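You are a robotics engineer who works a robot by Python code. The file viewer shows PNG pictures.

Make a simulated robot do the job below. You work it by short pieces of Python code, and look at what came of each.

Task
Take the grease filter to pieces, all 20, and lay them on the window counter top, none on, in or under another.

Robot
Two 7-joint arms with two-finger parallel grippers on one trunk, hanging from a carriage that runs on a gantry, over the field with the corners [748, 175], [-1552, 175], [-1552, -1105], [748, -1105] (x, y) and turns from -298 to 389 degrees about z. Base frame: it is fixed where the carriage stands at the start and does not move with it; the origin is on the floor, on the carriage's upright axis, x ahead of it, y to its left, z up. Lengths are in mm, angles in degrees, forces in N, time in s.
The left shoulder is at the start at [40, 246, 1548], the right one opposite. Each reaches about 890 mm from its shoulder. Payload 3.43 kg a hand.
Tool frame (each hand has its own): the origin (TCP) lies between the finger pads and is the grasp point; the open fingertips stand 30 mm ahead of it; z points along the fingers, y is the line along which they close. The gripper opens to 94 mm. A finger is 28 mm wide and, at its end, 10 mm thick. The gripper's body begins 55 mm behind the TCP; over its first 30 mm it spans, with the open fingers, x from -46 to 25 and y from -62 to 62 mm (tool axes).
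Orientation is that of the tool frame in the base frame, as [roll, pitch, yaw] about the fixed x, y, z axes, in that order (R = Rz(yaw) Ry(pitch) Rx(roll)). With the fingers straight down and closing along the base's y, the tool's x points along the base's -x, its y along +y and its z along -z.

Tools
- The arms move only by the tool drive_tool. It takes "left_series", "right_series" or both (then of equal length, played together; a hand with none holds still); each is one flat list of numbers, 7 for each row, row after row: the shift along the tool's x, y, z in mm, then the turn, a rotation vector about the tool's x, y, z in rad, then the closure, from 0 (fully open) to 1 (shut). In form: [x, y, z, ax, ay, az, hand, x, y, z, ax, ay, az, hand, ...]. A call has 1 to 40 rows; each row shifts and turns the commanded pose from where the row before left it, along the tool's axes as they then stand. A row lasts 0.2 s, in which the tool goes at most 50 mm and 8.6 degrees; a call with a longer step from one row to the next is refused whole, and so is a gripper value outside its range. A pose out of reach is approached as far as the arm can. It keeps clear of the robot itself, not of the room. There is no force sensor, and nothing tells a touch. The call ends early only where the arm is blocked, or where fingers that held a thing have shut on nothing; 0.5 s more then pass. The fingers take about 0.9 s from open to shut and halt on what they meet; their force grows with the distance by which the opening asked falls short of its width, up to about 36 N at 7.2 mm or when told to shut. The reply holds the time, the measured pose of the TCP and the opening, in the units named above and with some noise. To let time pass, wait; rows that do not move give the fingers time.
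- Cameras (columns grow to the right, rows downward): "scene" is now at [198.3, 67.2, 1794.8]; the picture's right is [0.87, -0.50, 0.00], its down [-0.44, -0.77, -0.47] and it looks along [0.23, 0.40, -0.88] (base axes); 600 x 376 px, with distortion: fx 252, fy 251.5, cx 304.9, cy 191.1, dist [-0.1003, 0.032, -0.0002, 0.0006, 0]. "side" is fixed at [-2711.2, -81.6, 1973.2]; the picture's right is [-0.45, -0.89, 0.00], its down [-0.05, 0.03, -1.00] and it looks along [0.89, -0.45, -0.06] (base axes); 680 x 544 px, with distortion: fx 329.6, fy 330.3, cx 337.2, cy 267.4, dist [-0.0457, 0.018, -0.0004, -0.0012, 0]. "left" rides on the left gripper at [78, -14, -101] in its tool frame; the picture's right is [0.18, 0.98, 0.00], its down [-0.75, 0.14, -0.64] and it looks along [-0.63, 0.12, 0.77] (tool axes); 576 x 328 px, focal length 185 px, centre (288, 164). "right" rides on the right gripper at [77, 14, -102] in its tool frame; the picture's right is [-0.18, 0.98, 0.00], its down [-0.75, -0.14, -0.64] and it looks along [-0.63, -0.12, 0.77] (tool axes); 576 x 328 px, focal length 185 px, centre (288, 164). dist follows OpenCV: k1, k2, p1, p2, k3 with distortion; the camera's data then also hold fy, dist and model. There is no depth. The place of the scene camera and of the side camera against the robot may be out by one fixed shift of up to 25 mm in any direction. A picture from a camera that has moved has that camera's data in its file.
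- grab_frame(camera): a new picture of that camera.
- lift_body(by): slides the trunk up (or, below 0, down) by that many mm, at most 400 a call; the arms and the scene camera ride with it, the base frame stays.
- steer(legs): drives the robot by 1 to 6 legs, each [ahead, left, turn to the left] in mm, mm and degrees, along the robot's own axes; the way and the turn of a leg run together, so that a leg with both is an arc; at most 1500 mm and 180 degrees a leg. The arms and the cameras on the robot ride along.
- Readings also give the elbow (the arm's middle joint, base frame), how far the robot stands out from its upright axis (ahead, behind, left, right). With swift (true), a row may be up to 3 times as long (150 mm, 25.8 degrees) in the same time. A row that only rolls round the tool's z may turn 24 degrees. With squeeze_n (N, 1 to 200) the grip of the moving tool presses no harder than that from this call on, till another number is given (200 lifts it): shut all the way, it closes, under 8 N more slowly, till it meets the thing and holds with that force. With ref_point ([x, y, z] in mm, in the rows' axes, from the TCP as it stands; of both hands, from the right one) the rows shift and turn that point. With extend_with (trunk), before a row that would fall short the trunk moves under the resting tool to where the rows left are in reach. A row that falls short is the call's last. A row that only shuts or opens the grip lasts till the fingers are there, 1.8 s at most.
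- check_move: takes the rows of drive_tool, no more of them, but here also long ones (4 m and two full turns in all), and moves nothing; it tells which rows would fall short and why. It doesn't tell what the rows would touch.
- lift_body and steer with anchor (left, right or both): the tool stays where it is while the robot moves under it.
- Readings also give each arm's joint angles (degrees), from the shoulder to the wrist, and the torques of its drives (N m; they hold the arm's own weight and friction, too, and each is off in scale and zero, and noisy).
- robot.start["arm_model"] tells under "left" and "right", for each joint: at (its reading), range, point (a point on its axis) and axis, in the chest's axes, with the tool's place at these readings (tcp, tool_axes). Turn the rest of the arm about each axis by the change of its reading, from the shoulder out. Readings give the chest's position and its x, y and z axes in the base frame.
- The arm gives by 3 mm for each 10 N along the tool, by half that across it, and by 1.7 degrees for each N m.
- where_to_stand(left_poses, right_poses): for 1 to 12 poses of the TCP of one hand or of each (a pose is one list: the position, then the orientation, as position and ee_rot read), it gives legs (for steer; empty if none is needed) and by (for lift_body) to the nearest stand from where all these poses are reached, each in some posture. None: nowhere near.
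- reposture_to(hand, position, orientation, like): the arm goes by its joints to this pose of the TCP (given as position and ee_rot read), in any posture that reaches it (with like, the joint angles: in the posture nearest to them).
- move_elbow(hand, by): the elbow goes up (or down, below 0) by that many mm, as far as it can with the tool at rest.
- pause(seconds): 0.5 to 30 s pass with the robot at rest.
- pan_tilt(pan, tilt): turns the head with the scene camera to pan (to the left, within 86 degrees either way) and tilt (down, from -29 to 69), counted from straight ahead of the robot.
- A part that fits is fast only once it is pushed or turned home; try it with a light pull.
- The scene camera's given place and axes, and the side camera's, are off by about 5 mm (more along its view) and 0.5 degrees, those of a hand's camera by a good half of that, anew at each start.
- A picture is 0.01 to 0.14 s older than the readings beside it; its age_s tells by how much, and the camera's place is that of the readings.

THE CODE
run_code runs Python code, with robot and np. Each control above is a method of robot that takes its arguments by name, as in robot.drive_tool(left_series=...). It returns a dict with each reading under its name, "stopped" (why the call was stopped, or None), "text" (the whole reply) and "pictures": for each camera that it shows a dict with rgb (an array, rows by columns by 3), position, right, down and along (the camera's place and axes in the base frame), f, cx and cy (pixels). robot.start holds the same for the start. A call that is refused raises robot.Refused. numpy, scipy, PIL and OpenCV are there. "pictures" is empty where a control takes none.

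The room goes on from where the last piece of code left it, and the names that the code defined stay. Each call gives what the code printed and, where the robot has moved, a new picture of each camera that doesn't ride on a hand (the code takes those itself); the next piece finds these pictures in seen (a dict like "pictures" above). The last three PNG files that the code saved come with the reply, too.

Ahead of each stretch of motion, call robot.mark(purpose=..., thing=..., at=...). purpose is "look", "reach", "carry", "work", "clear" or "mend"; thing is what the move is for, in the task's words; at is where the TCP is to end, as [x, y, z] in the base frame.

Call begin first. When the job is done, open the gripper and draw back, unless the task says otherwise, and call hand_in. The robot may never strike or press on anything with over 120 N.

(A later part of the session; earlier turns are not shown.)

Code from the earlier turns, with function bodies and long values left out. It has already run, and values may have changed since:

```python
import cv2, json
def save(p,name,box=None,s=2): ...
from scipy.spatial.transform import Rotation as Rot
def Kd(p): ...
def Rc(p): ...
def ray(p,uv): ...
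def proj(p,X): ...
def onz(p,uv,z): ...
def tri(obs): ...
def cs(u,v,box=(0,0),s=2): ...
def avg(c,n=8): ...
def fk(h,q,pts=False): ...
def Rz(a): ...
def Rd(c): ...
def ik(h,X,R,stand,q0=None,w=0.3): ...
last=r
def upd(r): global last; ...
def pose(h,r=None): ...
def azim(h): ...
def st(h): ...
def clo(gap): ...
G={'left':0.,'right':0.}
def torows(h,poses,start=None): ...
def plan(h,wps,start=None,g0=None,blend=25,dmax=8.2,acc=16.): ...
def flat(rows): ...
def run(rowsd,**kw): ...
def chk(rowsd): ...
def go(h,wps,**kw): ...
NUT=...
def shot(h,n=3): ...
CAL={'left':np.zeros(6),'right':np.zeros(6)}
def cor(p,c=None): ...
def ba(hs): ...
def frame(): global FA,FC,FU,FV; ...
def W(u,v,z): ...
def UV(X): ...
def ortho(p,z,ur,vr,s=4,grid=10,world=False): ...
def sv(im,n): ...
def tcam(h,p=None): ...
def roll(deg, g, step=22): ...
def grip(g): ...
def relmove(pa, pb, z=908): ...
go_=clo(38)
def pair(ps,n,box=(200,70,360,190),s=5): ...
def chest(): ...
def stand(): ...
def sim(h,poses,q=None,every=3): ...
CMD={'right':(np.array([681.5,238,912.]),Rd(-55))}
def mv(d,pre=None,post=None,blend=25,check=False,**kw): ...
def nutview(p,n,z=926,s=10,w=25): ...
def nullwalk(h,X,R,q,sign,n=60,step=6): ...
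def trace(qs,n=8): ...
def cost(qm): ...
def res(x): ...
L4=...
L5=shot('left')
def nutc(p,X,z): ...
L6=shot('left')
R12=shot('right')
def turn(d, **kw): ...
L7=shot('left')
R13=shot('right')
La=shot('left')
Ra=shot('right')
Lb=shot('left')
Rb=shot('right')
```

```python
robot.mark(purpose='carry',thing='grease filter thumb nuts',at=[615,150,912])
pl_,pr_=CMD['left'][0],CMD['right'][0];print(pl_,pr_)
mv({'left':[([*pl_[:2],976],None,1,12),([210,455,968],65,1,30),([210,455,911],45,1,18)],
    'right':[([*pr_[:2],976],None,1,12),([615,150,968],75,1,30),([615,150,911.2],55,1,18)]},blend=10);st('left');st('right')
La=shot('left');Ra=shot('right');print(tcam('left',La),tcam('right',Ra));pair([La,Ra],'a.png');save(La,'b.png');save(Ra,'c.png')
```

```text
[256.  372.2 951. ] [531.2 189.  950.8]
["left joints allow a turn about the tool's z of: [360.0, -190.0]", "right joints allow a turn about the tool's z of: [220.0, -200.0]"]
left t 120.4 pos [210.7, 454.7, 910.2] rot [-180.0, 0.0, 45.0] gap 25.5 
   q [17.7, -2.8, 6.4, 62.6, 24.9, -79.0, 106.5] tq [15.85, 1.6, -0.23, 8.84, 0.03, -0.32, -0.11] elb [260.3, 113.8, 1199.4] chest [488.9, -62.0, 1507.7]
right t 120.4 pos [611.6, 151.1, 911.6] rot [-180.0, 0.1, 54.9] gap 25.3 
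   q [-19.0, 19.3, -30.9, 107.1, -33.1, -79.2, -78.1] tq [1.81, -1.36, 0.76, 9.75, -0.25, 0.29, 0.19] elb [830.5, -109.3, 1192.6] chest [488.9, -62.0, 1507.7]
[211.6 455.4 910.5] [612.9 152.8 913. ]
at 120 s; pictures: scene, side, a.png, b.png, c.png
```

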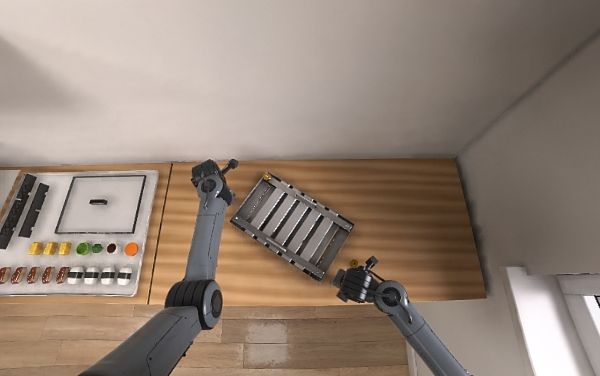

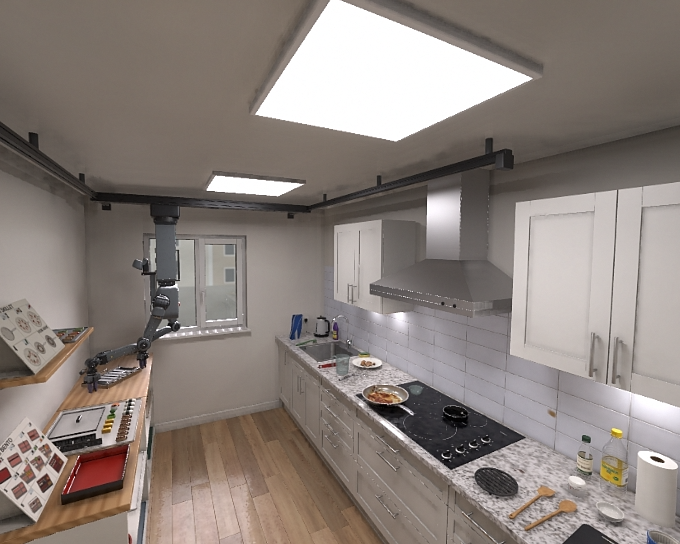

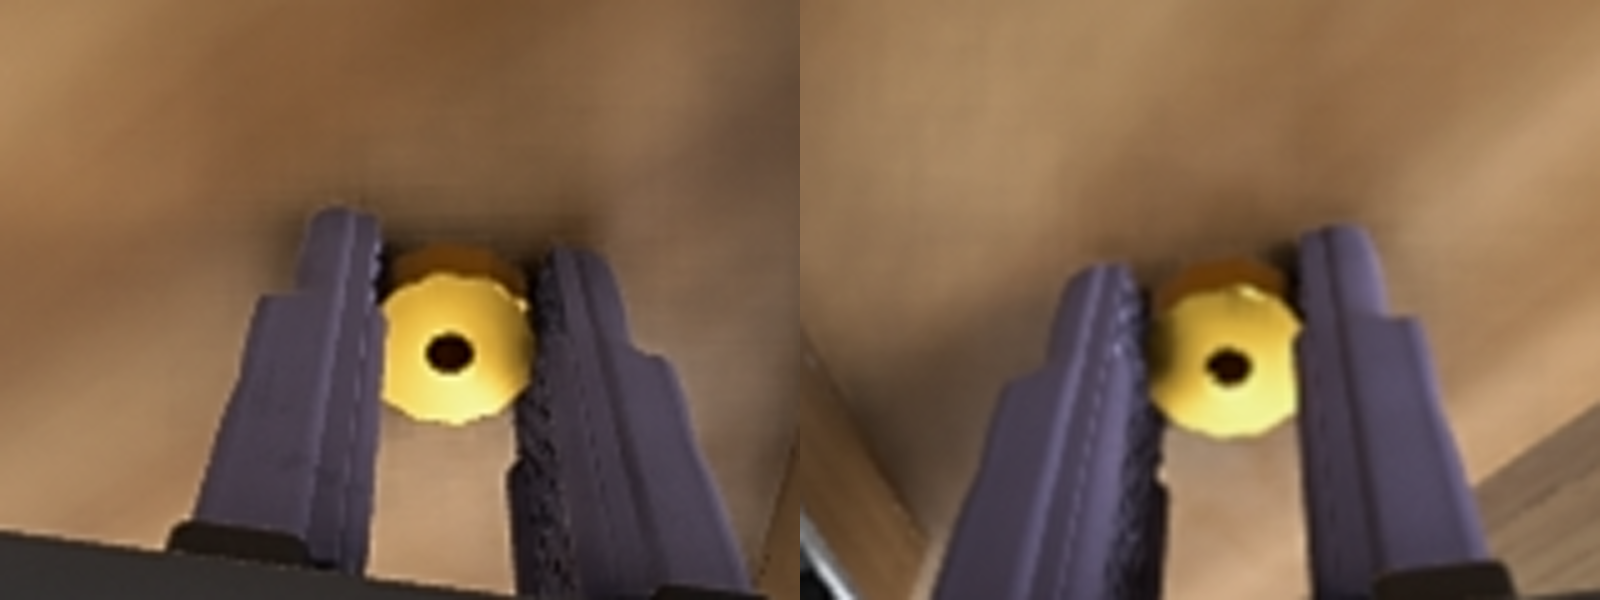

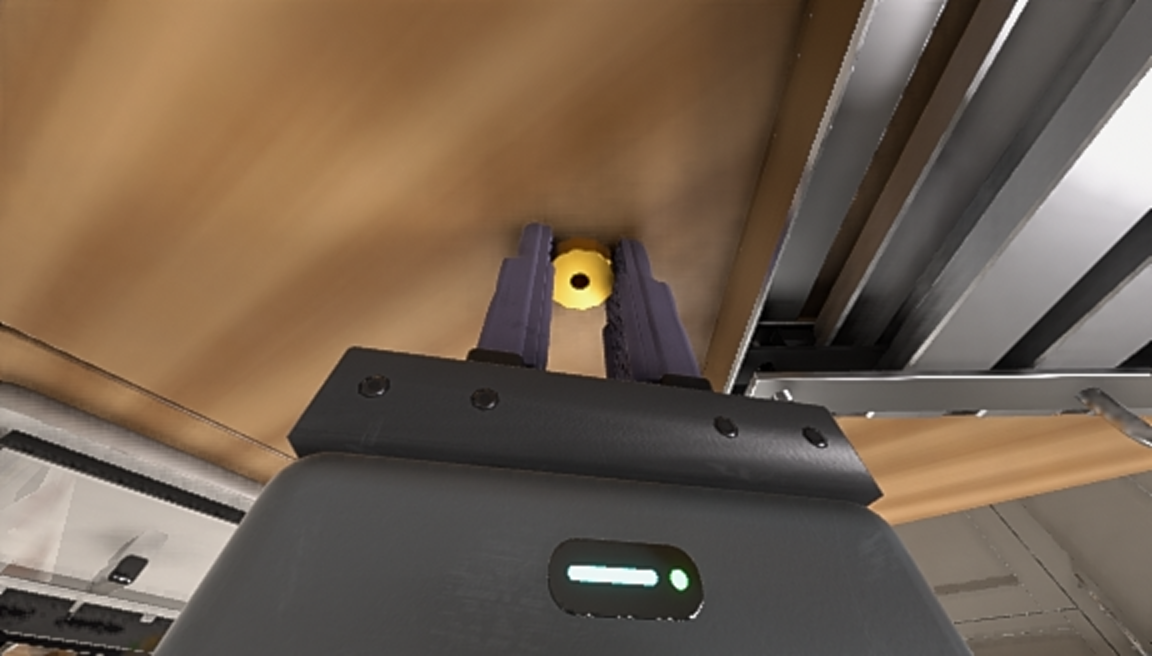

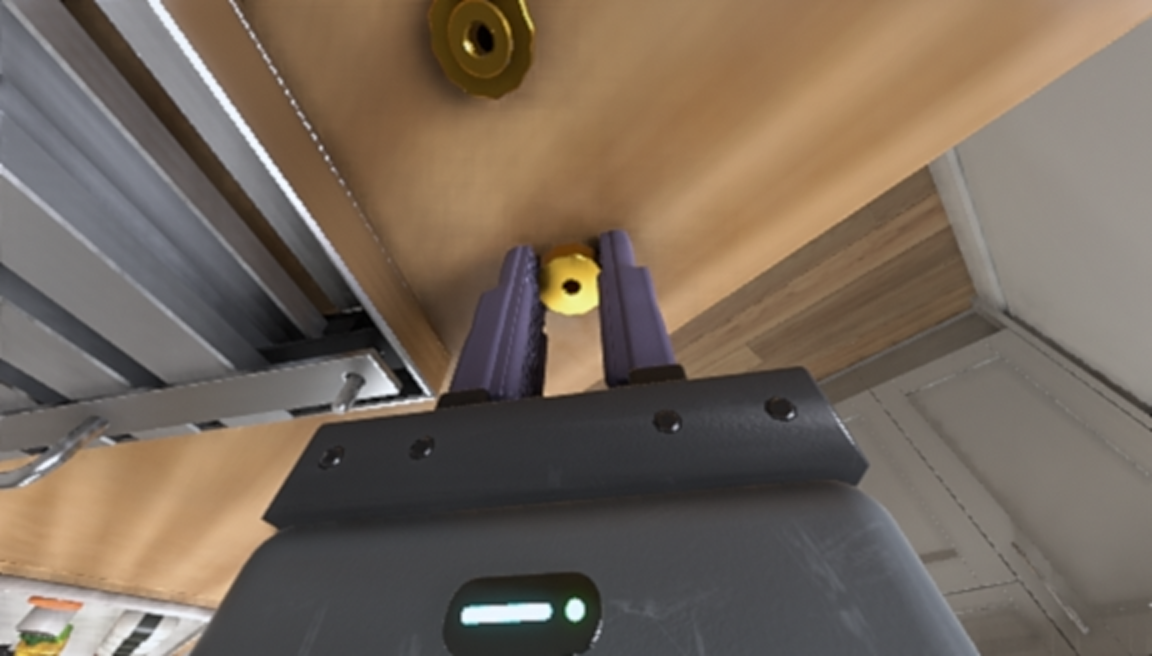

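```python
robot.mark(purpose='clear',thing='grease filter thumb nuts',at=[210,455,950])
turn({h:grip(clo(41)) for h in G})
Lb=shot('left');Rb=shot('right')
sv(np.vstack([np.hstack([cv2.resize(p['rgb'][105:165,245:325],None,fx=6,fy=6,interpolation=cv2.INTER_CUBIC) for p in ps]) for ps in ((La,Lb),(Ra,Rb))]),'c.png')
robot.mark(purpose='reach',thing='grease filter thumb nut',at=[355,522,946])
g=clo(41)
mv({'left':[([210,455,935],45,g,20),([235,462,982],-15,g,30),([354,519,982],-130,g,30),([355,520.5,970],-135,g,20)],
    'right':[([615,150,935],55,g,20),([612,170,985],25,g,30),([590,300,1005],-33.4,g,30)]},blend=12);st('left');st('right')
L8=shot('left');R14=shot('right');print(tcam('left',L8))
sv(nutview(L8,'NW'),'a.png');save(L8,'b.png')
```

```text
["left joints allow a turn about the tool's z of: [360.0, -190.0]", "right joints allow a turn about the tool's z of: [220.0, -200.0]"]
["left joints allow a turn about the tool's z of: [280.0, -270.0]", "right joints allow a turn about the tool's z of: [250.0, -140.0]"]
left t 126.4 pos [353.8, 521.7, 968.6] rot [-179.9, 0.0, -135.1] gap 40.7 
   q [36.0, 1.3, -13.4, 45.8, -44.3, -77.2, 9.9] tq [20.97, -0.03, 2.16, 8.28, 0.21, -0.28, -0.18] elb [247.2, 204.9, 1250.2] chest [488.9, -61.9, 1507.4]
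right t 126.4 pos [588.6, 300.2, 1005.7] rot [180.0, 0.1, -33.5] gap 40.7 
   q [-5.5, 1.5, -23.7, 105.0, -4.1, -99.4, -29.9] tq [7.58, -6.25, -0.08, 9.63, -0.18, 0.14, 0.15] elb [730.8, -29.7, 1164.2] chest [488.9, -61.9, 1507.4]
[354.8 520.8 968.6]
at 126 s; pictures: scene, side, c.png, a.png, b.png
```

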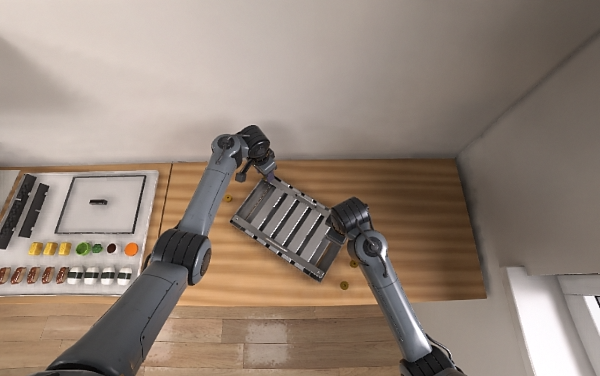

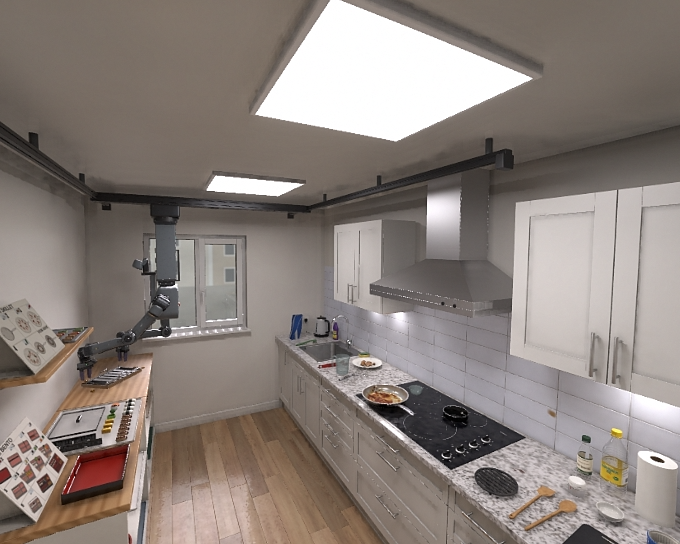

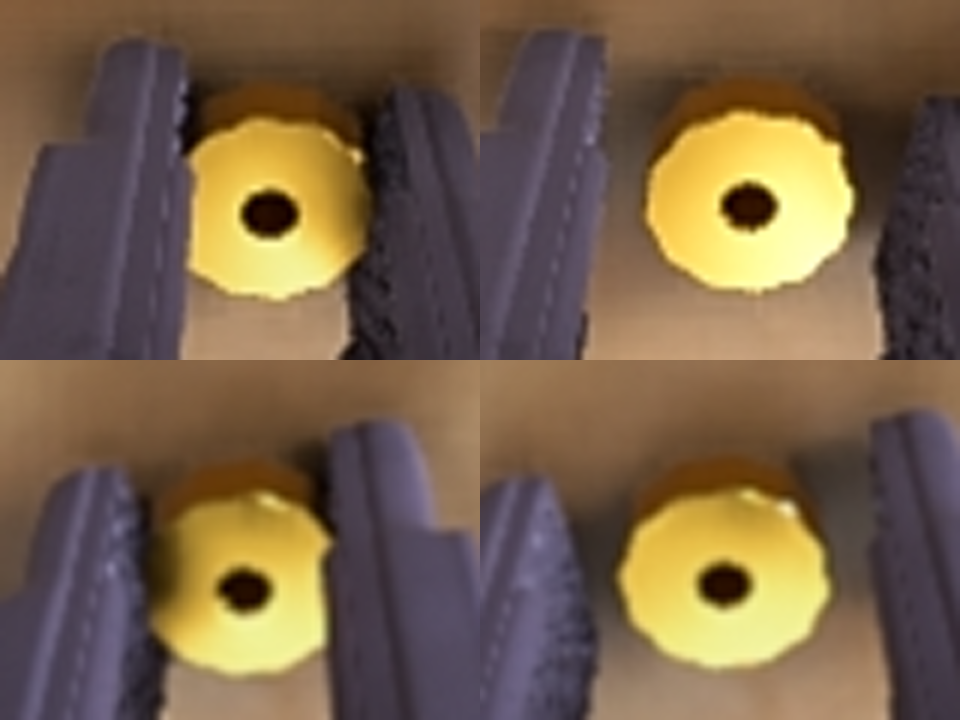

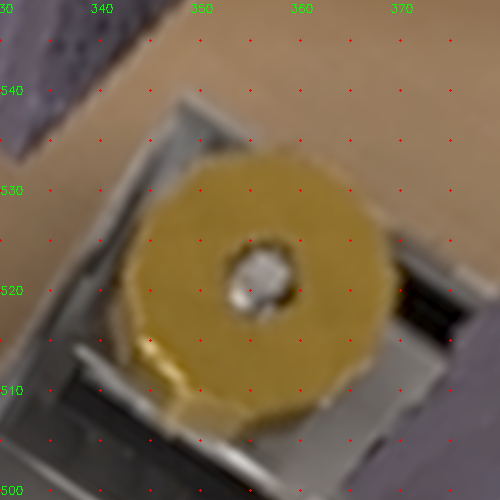

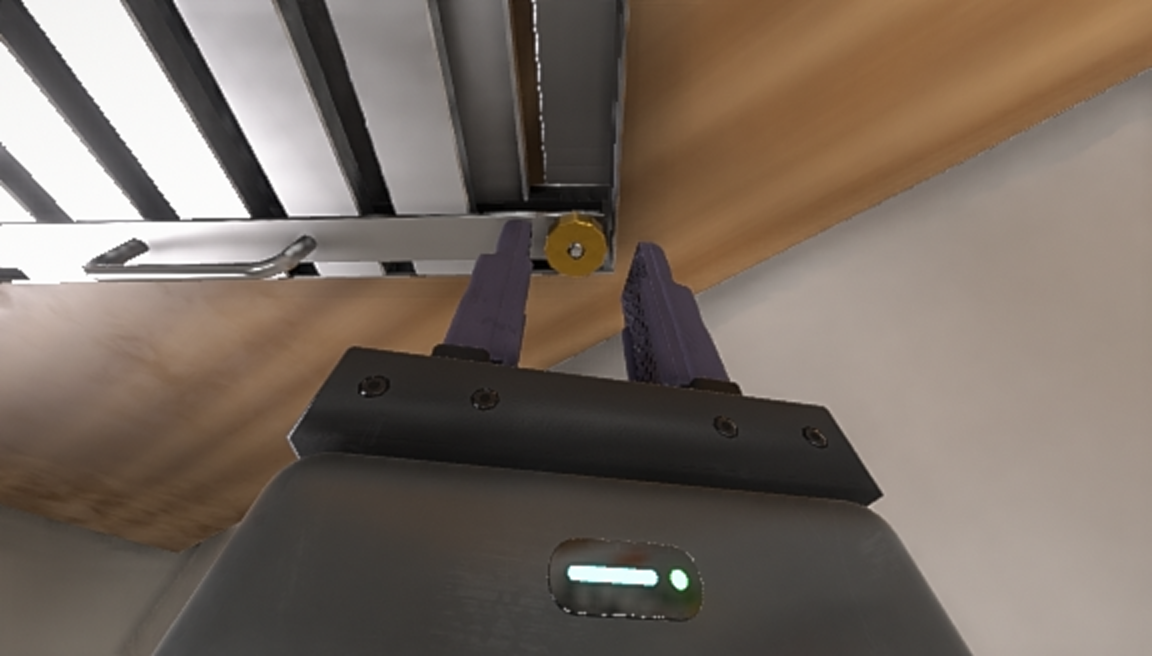

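```python
print([onz(cor(L8),cs(*uv),879) for uv in [(1150,69),(700,291),(552,366)]])
NUT['NW']=np.array([356,520.8,926.])
mv({'left':[([356,520.6,946.8],136,clo(40),14)]});st('left')
L9=shot('left');print(tcam('left',L9))
sv(nutview(L9,'NW'),'a.png');save(L9,'b.png')
print(chk({'left':roll(248,1)+roll(-248,.6)})['text'])
save(avg('scene',2),'c.png',(190,100,310,210),8)
```

```text
[array([121.5, 609. , 879. ]), array([322.6, 608.2, 879. ]), array([438.1, 609.4, 879. ])]
["left joints allow a turn about the tool's z of: [190.0, -360.0]"]
left t 129.3 pos [354.8, 520.7, 945.3] rot [179.9, -0.2, 135.8] gap 40.7 
   q [48.4, 4.5, -39.3, 28.2, -57.3, -52.5, -55.8] tq [22.58, -0.75, 3.84, 6.63, 0.18, -0.33, -0.19] elb [242.6, 253.6, 1302.9] chest [488.8, -61.9, 1507.4]
[353.9 520.  947.2]
every row is in reach
at 129 s; pictures: scene, side, a.png, b.png, c.png
```

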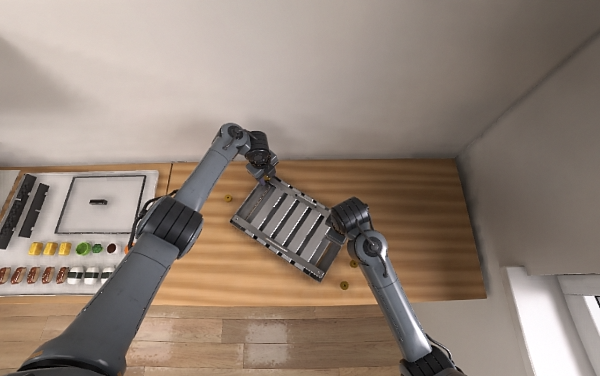

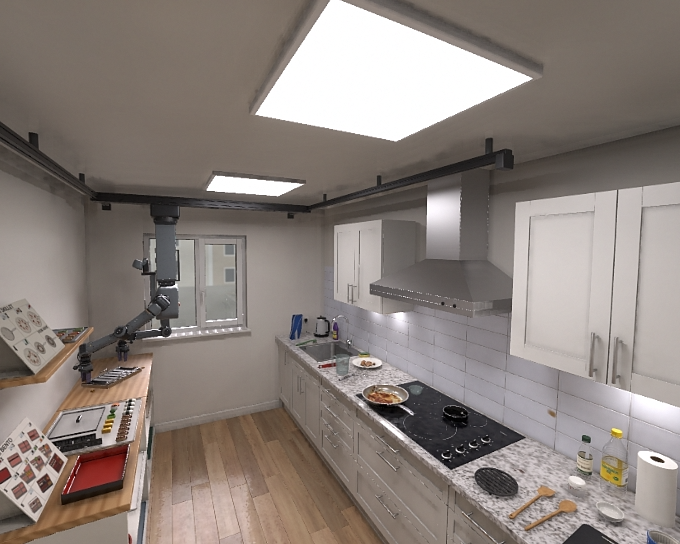

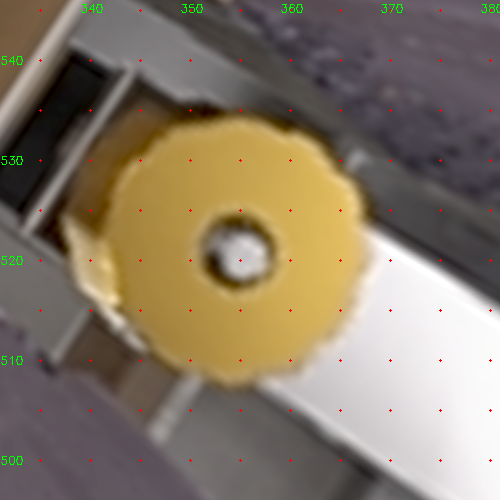

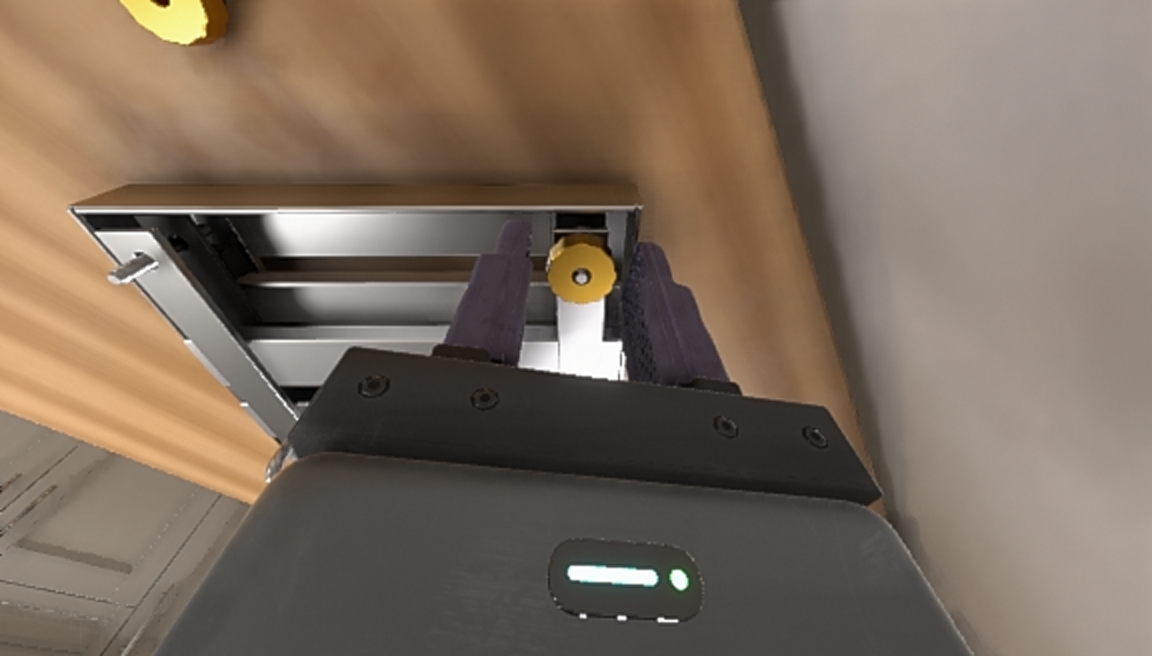

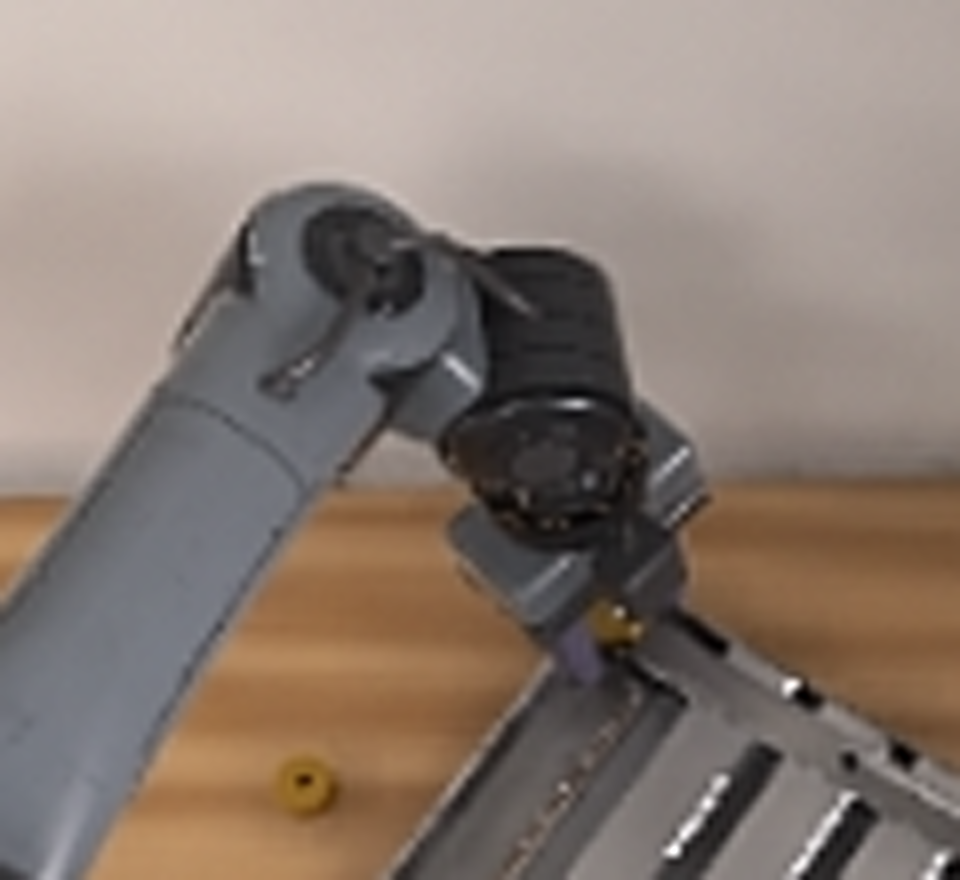

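```python
robot.mark(purpose='work',thing='grease filter thumb nut',at=[355,520.5,947])
turn({'left':grip(1)+roll(248,1)},squeeze_n=30);st('left');print(tcam('left'))
for k in range(5):
    turn({'left':grip(go_)+roll(-248,go_,23.5)},squeeze_n=18)
    zg=tcam('left');print(zg)
    turn({'left':grip(1)+roll(248,1)});st('left')
    assert 24<last['left_finger_gap']<28
La=shot('left');print(tcam('left',La))
turn({'left':[[0,0,-2,0,0,0,1],[0,0,-3,0,0,0,1]]});st('left')
Lb=shot('left');print(relmove(La,Lb))
pair([La,Lb],'a.png');save(Lb,'b.png')
```

```text
["left joints allow a turn about the tool's z of: [360.0, -190.0]"]
left t 133.1 pos [354.1, 521.6, 947.8] rot [-179.8, 0.2, 24.3] gap 25.7 
   q [33.4, -12.2, -3.1, 43.0, 34.4, -74.8, 91.5] tq [17.97, -4.54, -0.64, 7.15, 0.1, -0.7, -0.09] elb [324.0, 189.1, 1249.7] chest [488.7, -61.6, 1507.4]
[355.7 522.9 947.8]
["left joints allow a turn about the tool's z of: [190.0, -360.0]"]
[355.7 518.9 946.1]
["left joints allow a turn about the tool's z of: [360.0, -190.0]"]
left t 140.9 pos [353.8, 519.8, 946.8] rot [-180.0, 0.3, 24.6] gap 25.7 
   q [33.2, -12.1, -3.3, 43.2, 34.7, -75.0, 91.5] tq [18.65, -7.63, -1.48, 8.58, -0.45, -0.84, -0.08] elb [321.2, 189.9, 1249.0] chest [488.4, -62.6, 1508.3]
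["left joints allow a turn about the tool's z of: [190.0, -360.0]"]
[356.5 519.2 947.7]
["left joints allow a turn about the tool's z of: [360.0, -190.0]"]
left t 148.3 pos [353.6, 520.2, 946.2] rot [180.0, 0.2, 24.1] gap 26.0 
   q [33.0, -11.8, -3.5, 43.5, 33.3, -75.4, 92.5] tq [19.45, -5.94, -0.96, 8.05, -0.51, 0.01, -0.11] elb [320.2, 190.8, 1248.3] chest [489.1, -62.2, 1508.3]
["left joints allow a turn about the tool's z of: [190.0, -360.0]"]
[355.7 519.1 946. ]
["left joints allow a turn about the tool's z of: [360.0, -190.0]"]
left t 155.9 pos [353.5, 520.4, 946.3] rot [179.7, 0.3, 24.3] gap 25.8 
   q [33.0, -11.6, -3.9, 43.4, 32.2, -75.7, 93.9] tq [19.4, -7.03, -1.38, 8.6, -0.67, -0.03, -0.07] elb [320.5, 189.0, 1247.1] chest [488.8, -62.6, 1507.2]
["left joints allow a turn about the tool's z of: [190.0, -360.0]"]
[355.2 522.2 947.3]
["left joints allow a turn about the tool's z of: [360.0, -190.0]"]
left t 163.4 pos [353.1, 521.0, 946.9] rot [179.9, 0.2, 24.1] gap 26.1 
   q [32.5, -11.2, -4.6, 44.5, 30.7, -76.3, 95.3] tq [19.84, -5.51, -1.51, 8.6, -0.42, -0.65, -0.09] elb [315.9, 187.8, 1244.2] chest [488.7, -62.8, 1507.4]
["left joints allow a turn about the tool's z of: [190.0, -360.0]"]
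[356.2 519.1 946.6]
["left joints allow a turn about the tool's z of: [360.0, -190.0]"]
left t 171.0 pos [353.2, 521.8, 946.6] rot [179.7, 0.4, 24.1] gap 25.6 
   q [32.9, -11.2, -4.6, 43.8, 30.7, -76.3, 95.4] tq [19.47, -6.43, -1.44, 8.64, -0.6, 0.15, -0.09] elb [317.3, 188.7, 1243.2] chest [489.1, -63.3, 1507.5]
[353.4 520.8 946.9]
["left joints allow a turn about the tool's z of: [360.0, -190.0]"]
left t 171.6 pos [353.8, 521.0, 950.8] rot [179.8, 0.3, 24.1] gap 25.6 
   q [32.4, -11.1, -5.0, 45.1, 31.3, -77.0, 95.0] tq [20.8, -5.11, -1.44, 9.04, -0.19, -0.45, -0.13] elb [314.7, 188.6, 1244.4] chest [489.4, -63.2, 1507.4]
hand moved [1.0, 0.2, 3.3] filter moved [1.05, 0.45, -0.07] 196
[-0.  -0.3  3.4]
at 172 s; pictures: scene, side, a.png, b.png
```

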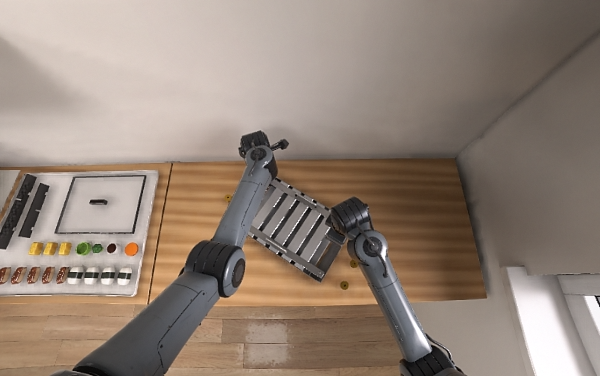

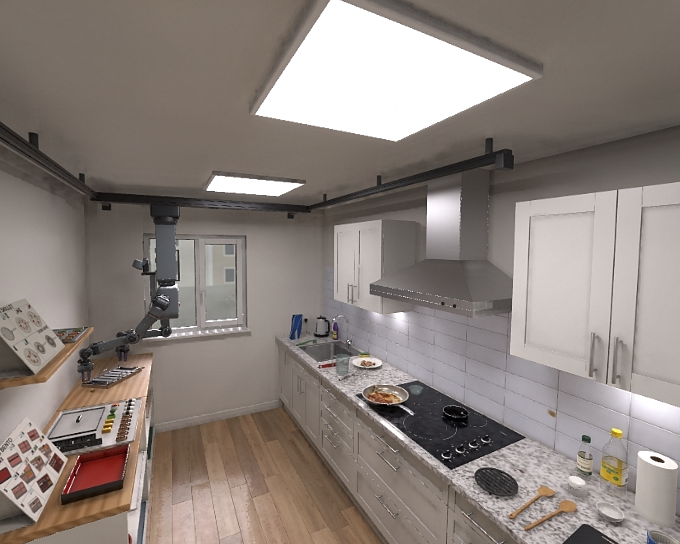

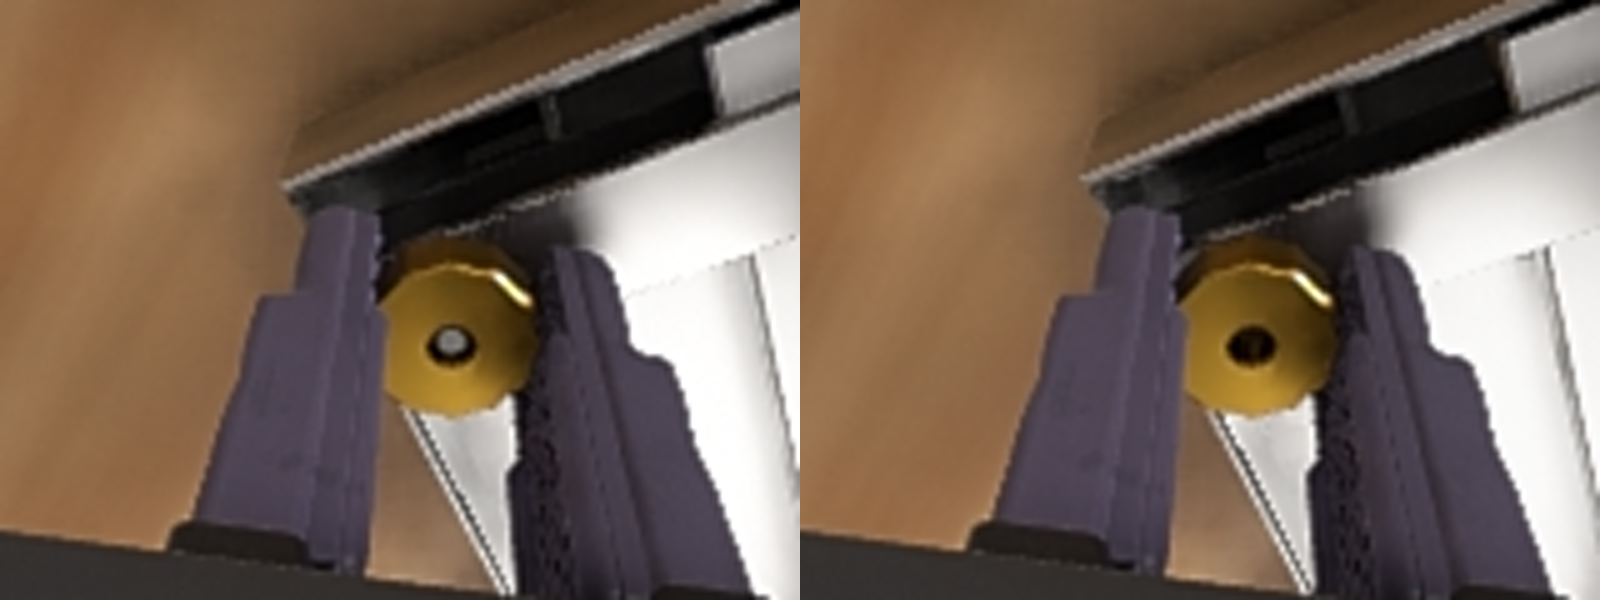

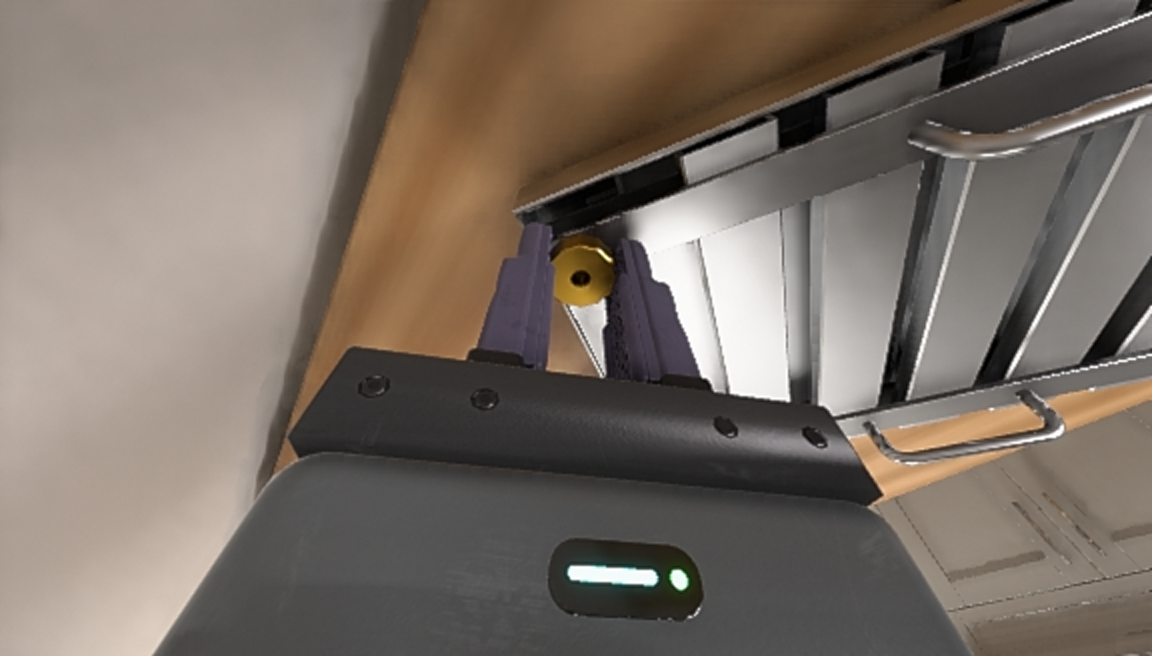

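```python
NUT.update(NW=np.array([355.5,520.7,926]),SW=np.array([256,372,926.]),SE=np.array([530.8,190.8,926]),NE=np.array([630.4,341,926]))
FC=np.mean(list(NUT.values()),0);FC[2]=0;d=NUT['NE']+NUT['SE']-NUT['NW']-NUT['SW'];FA=np.degrees(np.arctan2(d[1],d[0]));FU=Rz(FA)[:,0];FV=Rz(FA)[:,1];print(FC,FA)
def onv(p,uv,v):
    o,d=ray(cor(p),uv);return UV(o+d*((v-(o-FC)@FV)/(d@FV)))
def onu(p,uv,u):
    o,d=ray(cor(p),uv);return UV(o+d*((u-(o-FC)@FU)/(d@FU)))
print(onv(L8,cs(180,270),90),onv(Lb,cs(980,448),-90),onv(L8,cs(137,246),90),onv(L8,cs(307,244),90),onv(Lb,cs(871,427),-90),onv(Lb,cs(1026,397),-90))
robot.mark(purpose='carry',thing='grease filter thumb nut',at=[252,507,911])
pl_=CMD['left'][0]
mv({'left':[([*pl_[:2],976],None,1,12),([252,507,968],-20,1,30),([252,507,910.8],FA,1,18)],
    'right':[(W(15,88,1005),FA,clo(36),15)]},blend=10);st('left');st('right')
La=shot('left');R15=shot('right');print(tcam('left',La),UV(tcam('right',R15)));pair([La],'a.png');save(R15,'b.png')
```

```text
[443.2 356.1   0. ] -33.286497702686354
[  0.6  90.  936.8] [  0.6 -90.  938.6] [ 39.7  90.  914.2] [-40.4  90.  915.4] [-39.6 -90.  914.5] [ 39.4 -90.  915. ]
["left joints allow a turn about the tool's z of: [360.0, -260.0]", "right joints allow a turn about the tool's z of: [30.0, -220.0]"]
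left t 174.3 pos [252.7, 505.4, 910.4] rot [179.7, 0.0, -33.1] gap 25.6 
   q [26.6, -0.6, 0.6, 49.2, 4.0, -76.0, 54.0] tq [17.97, 0.52, 0.17, 9.19, 0.07, -0.45, -0.16] elb [247.6, 162.9, 1219.8] chest [489.6, -63.0, 1507.5]
right t 174.3 pos [500.3, 423.2, 1007.0] rot [179.9, 0.0, -33.5] gap 37.7 
   q [17.8, -9.7, -26.5, 74.0, -2.8, -94.4, -26.8] tq [13.91, -8.79, -0.47, 10.03, -0.25, 0.26, 0.22] elb [667.4, 102.8, 1201.1] chest [489.6, -63.0, 1507.5]
[253.7 504.4 910.8] [  10.5   88.9 1006.3]
at 174 s; pictures: scene, side, a.png, b.png
```

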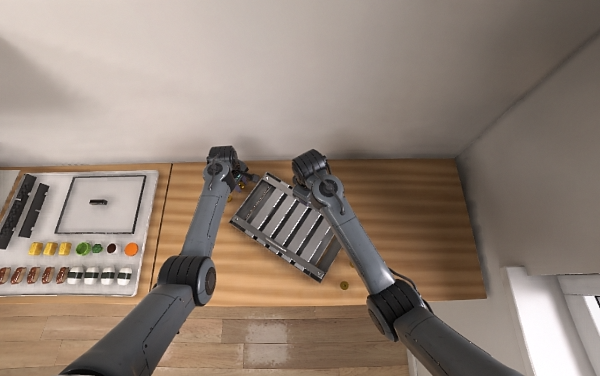

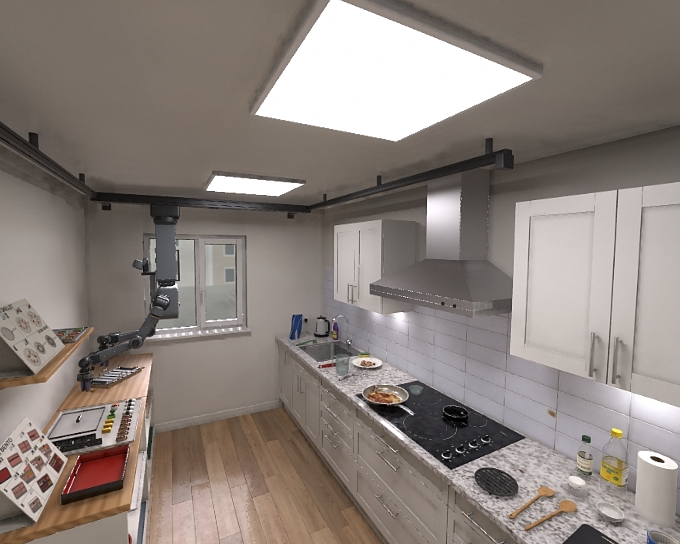

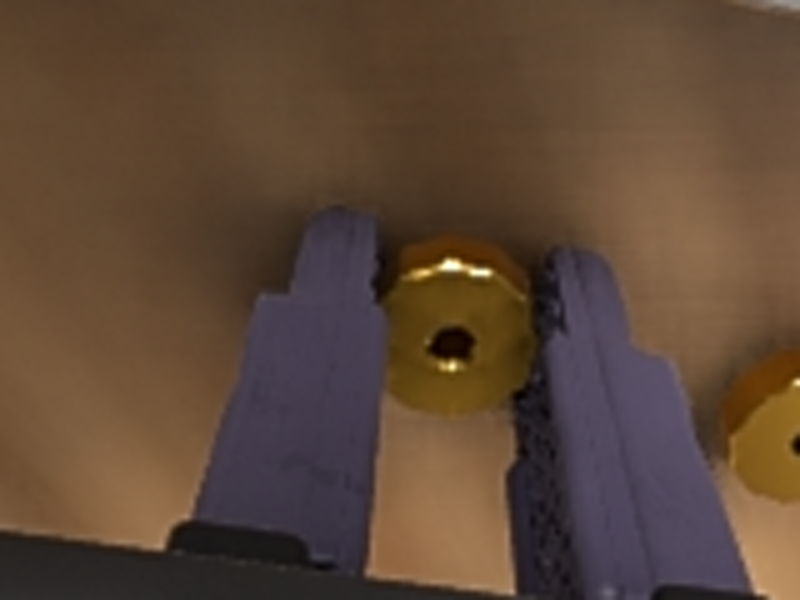

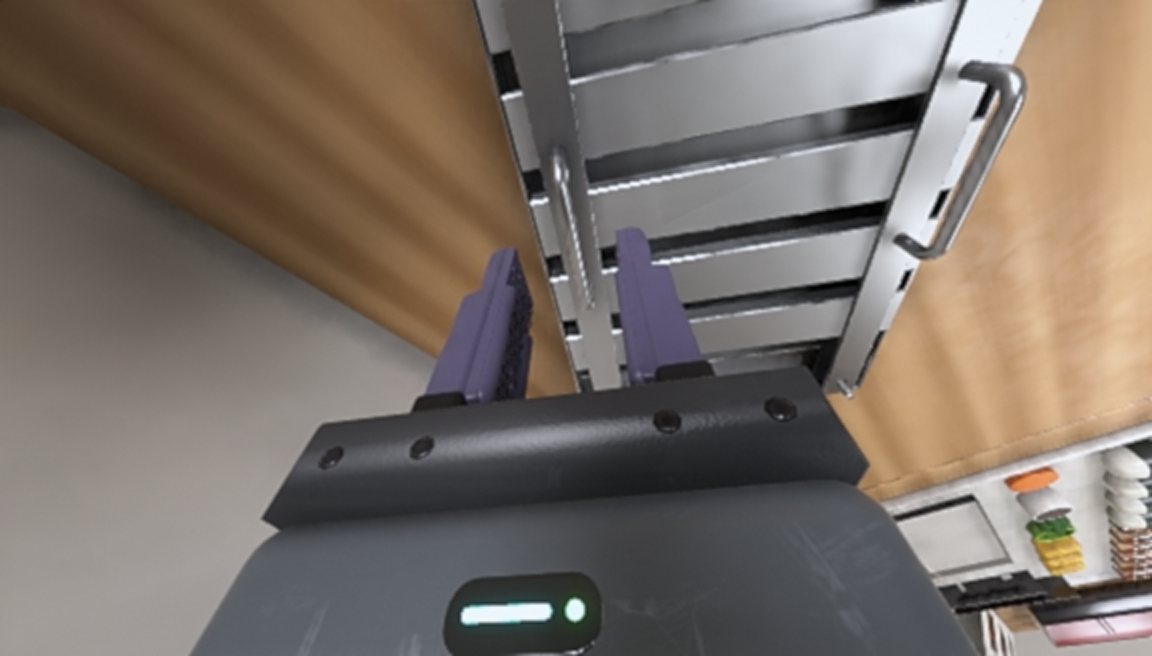

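```python
def sync(h,p=None,w=1.):
    m=(tcam(h,p)+pose(h)[0])/2;e=m-CMD[h][0];CMD[h]=(CMD[h][0]+w*e,CMD[h][1]);return e
print(sync('right',R15))
robot.mark(purpose='clear',thing='grease filter thumb nut',at=[252,507,950])
turn({'left':grip(clo(41))})
robot.mark(purpose='reach',thing='grease filter bars with handles',at=W(0,-90,954).tolist())
g=clo(36)
mv({'left':[([252,507,985],None,clo(41),25),([275,450,1005],None,g,45),(W(0,-90,1005),FA,g,45)]},blend=15);st('left');st('right')
L10=shot('left');R15=shot('right');print(sync('left',L10),UV(tcam('left',L10)),UV(tcam('right',R15)))
sv(np.vstack([ortho(R15,938.5,(-70,70),(65,115),8),ortho(L10,938.5,(-70,70),(-115,-65),8)]),'a.png')
sv(np.hstack([ortho(p,908.5,(-130,100),(-125,125),3.5) for p in (L10,R15)]),'b.png')
```

```text
[-3.5  2.5  1.6]
["left joints allow a turn about the tool's z of: [360.0, -260.0]"]
["left joints allow a turn about the tool's z of: [180.0, -130.0]"]
left t 177.6 pos [393.5, 280.6, 1003.9] rot [179.9, 0.2, -33.0] gap 36.6 
   q [-8.2, 6.0, -28.2, 109.1, 7.3, -99.1, 79.7] tq [6.64, -2.0, 0.86, 9.03, 0.11, -0.45, -0.15] elb [222.9, -37.3, 1170.2] chest [489.6, -63.1, 1507.4]
right t 177.6 pos [500.7, 422.8, 1006.9] rot [179.9, 0.0, -33.5] gap 37.7 
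   q [17.8, -9.6, -26.5, 74.2, -2.9, -94.3, -26.8] tq [14.75, -9.02, -0.26, 9.77, -0.16, 0.27, 0.21] elb [668.7, 104.4, 1199.0] chest [489.6, -63.1, 1507.4]
[ 0.6 -0.7 -0.7] [   1.9  -90.1 1004.8] [  11.    88.9 1006.1]
at 178 s; pictures: scene, side, a.png, b.png
```

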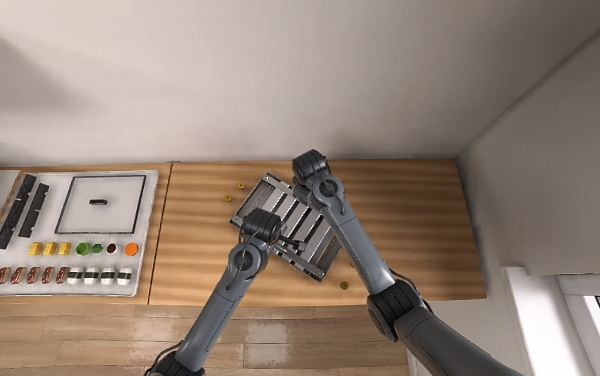

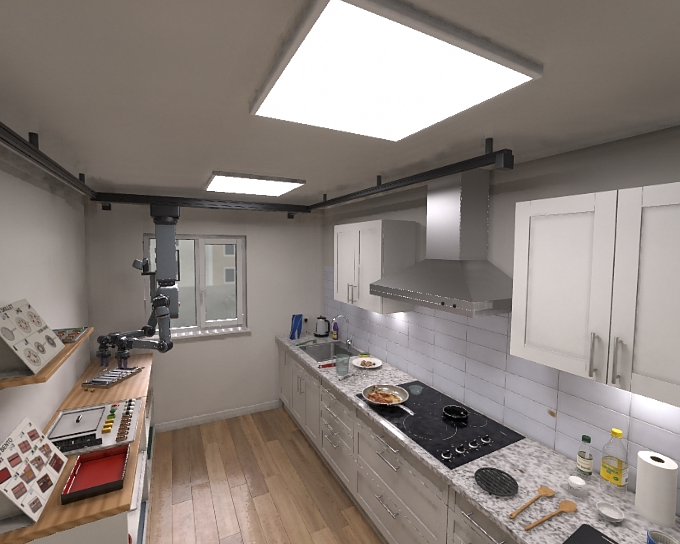

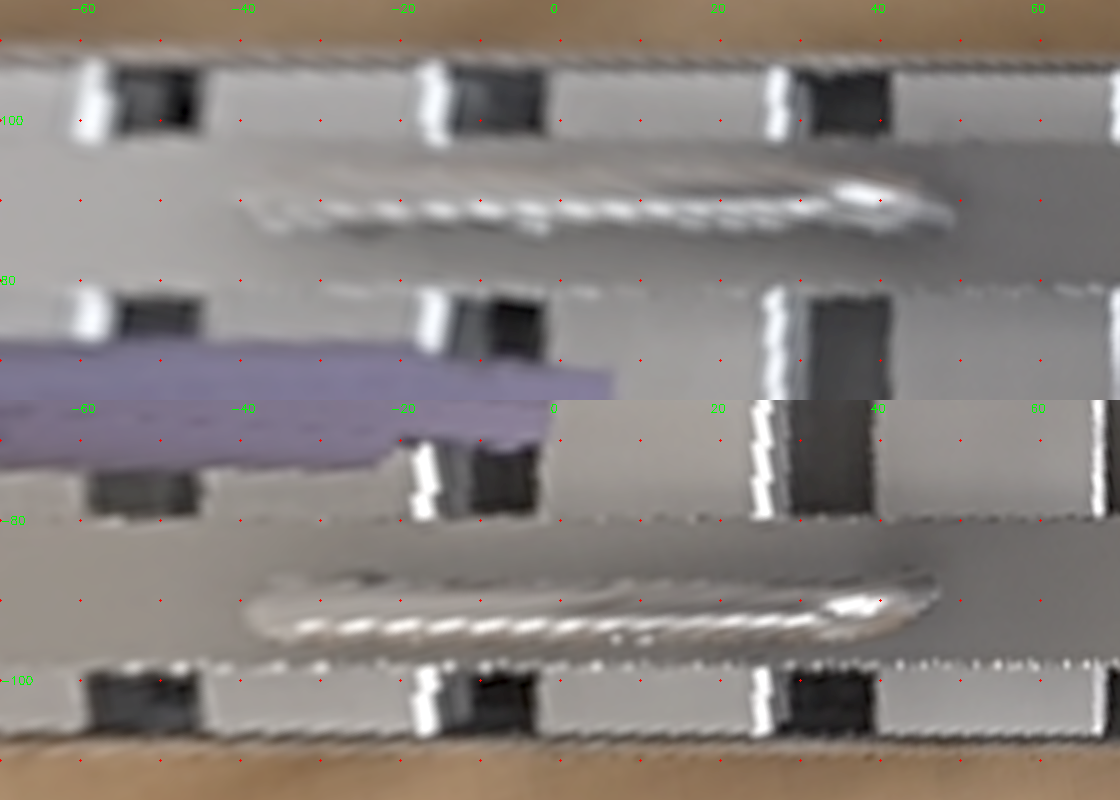

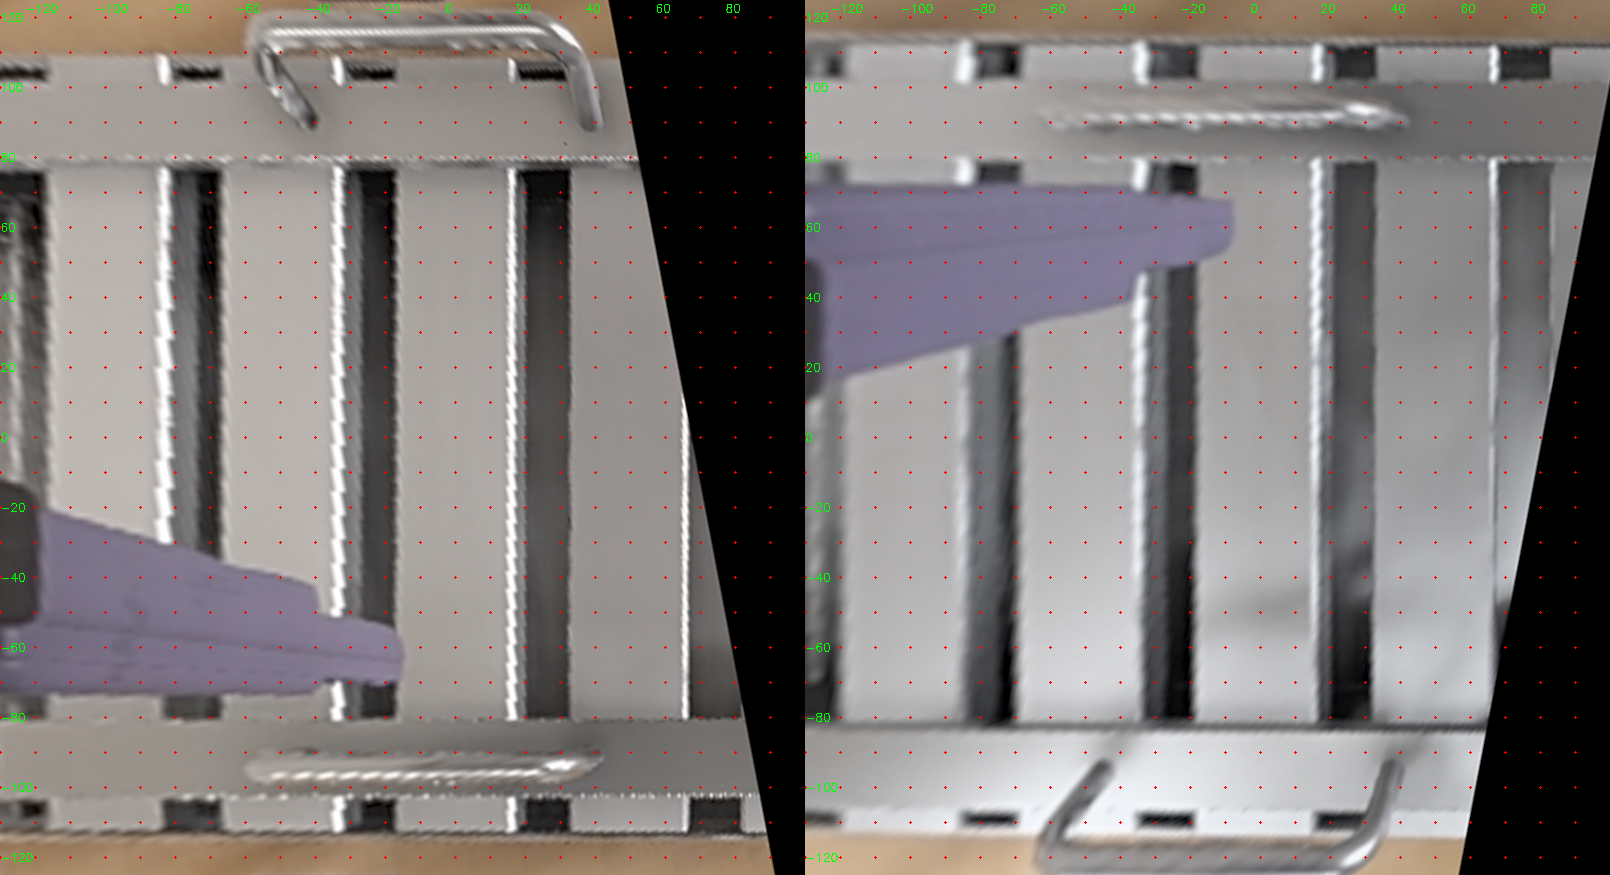

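```python
mv({'left':[(W(-.5,-91,954),FA,clo(24),18)],'right':[(W(0,90.3,954),FA,clo(24),18)]})
print(UV(tcam('left')),UV(tcam('right')))
turn({h:grip(1) for h in G},squeeze_n=30);st('left');st('right')
La=shot('left');Ra=shot('right');zg={h:tcam(h)[2] for h in G};print(zg)
robot.mark(purpose='carry',thing='grease filter bars with handles',at=W(105,220,924).tolist())
turn({h:[[0,0,-d,0,0,0,1] for d in (2,4,6,8,8,5)] for h in G});st('left');st('right')
Lb=shot('left');Rb=shot('right');save(Lb,'a.png');save(Rb,'b.png');save(avg('scene',2),'c.png',(200,140,400,310),5)
```

```text
["left joints allow a turn about the tool's z of: [320.0, -150.0]", "right joints allow a turn about the tool's z of: [0.0, -280.0]"]
[  0.6 -89.8 953.4] [  2.6  90.6 953.2]
["left joints allow a turn about the tool's z of: [320.0, -150.0]", "right joints allow a turn about the tool's z of: [0.0, -280.0]"]
left t 180.8 pos [391.9, 280.7, 954.0] rot [179.8, 0.0, -33.2] gap 6.3 
   q [-8.8, 4.8, -26.9, 101.0, 7.5, -91.2, 77.9] tq [6.36, -2.09, 0.67, 9.36, 0.16, -0.26, -0.03] elb [229.0, -39.9, 1167.9] chest [489.6, -63.1, 1507.3]
right t 180.8 pos [494.2, 429.5, 953.4] rot [-179.9, 0.2, -33.4] gap 6.5 
   q [20.2, -10.5, -27.2, 62.2, -2.5, -84.7, -26.2] tq [15.03, -9.45, -0.3, 9.56, -0.19, 0.17, 0.23] elb [663.0, 111.7, 1207.9] chest [489.6, -63.1, 1507.3]
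{'left': np.float64(953.4494844463763), 'right': np.float64(953.2945149753543)}
["left joints allow a turn about the tool's z of: [200.0, -140.0]", "right joints allow a turn about the tool's z of: [0.0, -290.0]"]
left t 182.5 pos [393.7, 277.7, 986.2] rot [179.8, 0.0, -33.1] gap 6.3 
   q [-8.6, 5.8, -27.9, 106.6, 8.1, -96.5, 78.6] tq [6.87, -2.0, 0.78, 10.12, 0.09, -0.33, -0.13] elb [223.1, -42.0, 1169.7] chest [489.6, -63.3, 1507.3]
right t 182.5 pos [494.6, 431.6, 986.4] rot [-179.9, 0.2, -33.4] gap 6.5 
   q [19.7, -10.4, -26.8, 68.1, -2.9, -90.2, -26.2] tq [16.27, -10.37, 0.2, 11.14, -0.18, 0.11, 0.26] elb [665.4, 112.3, 1208.1] chest [489.6, -63.3, 1507.3]
at 182 s; pictures: scene, side, a.png, b.png, c.png
```

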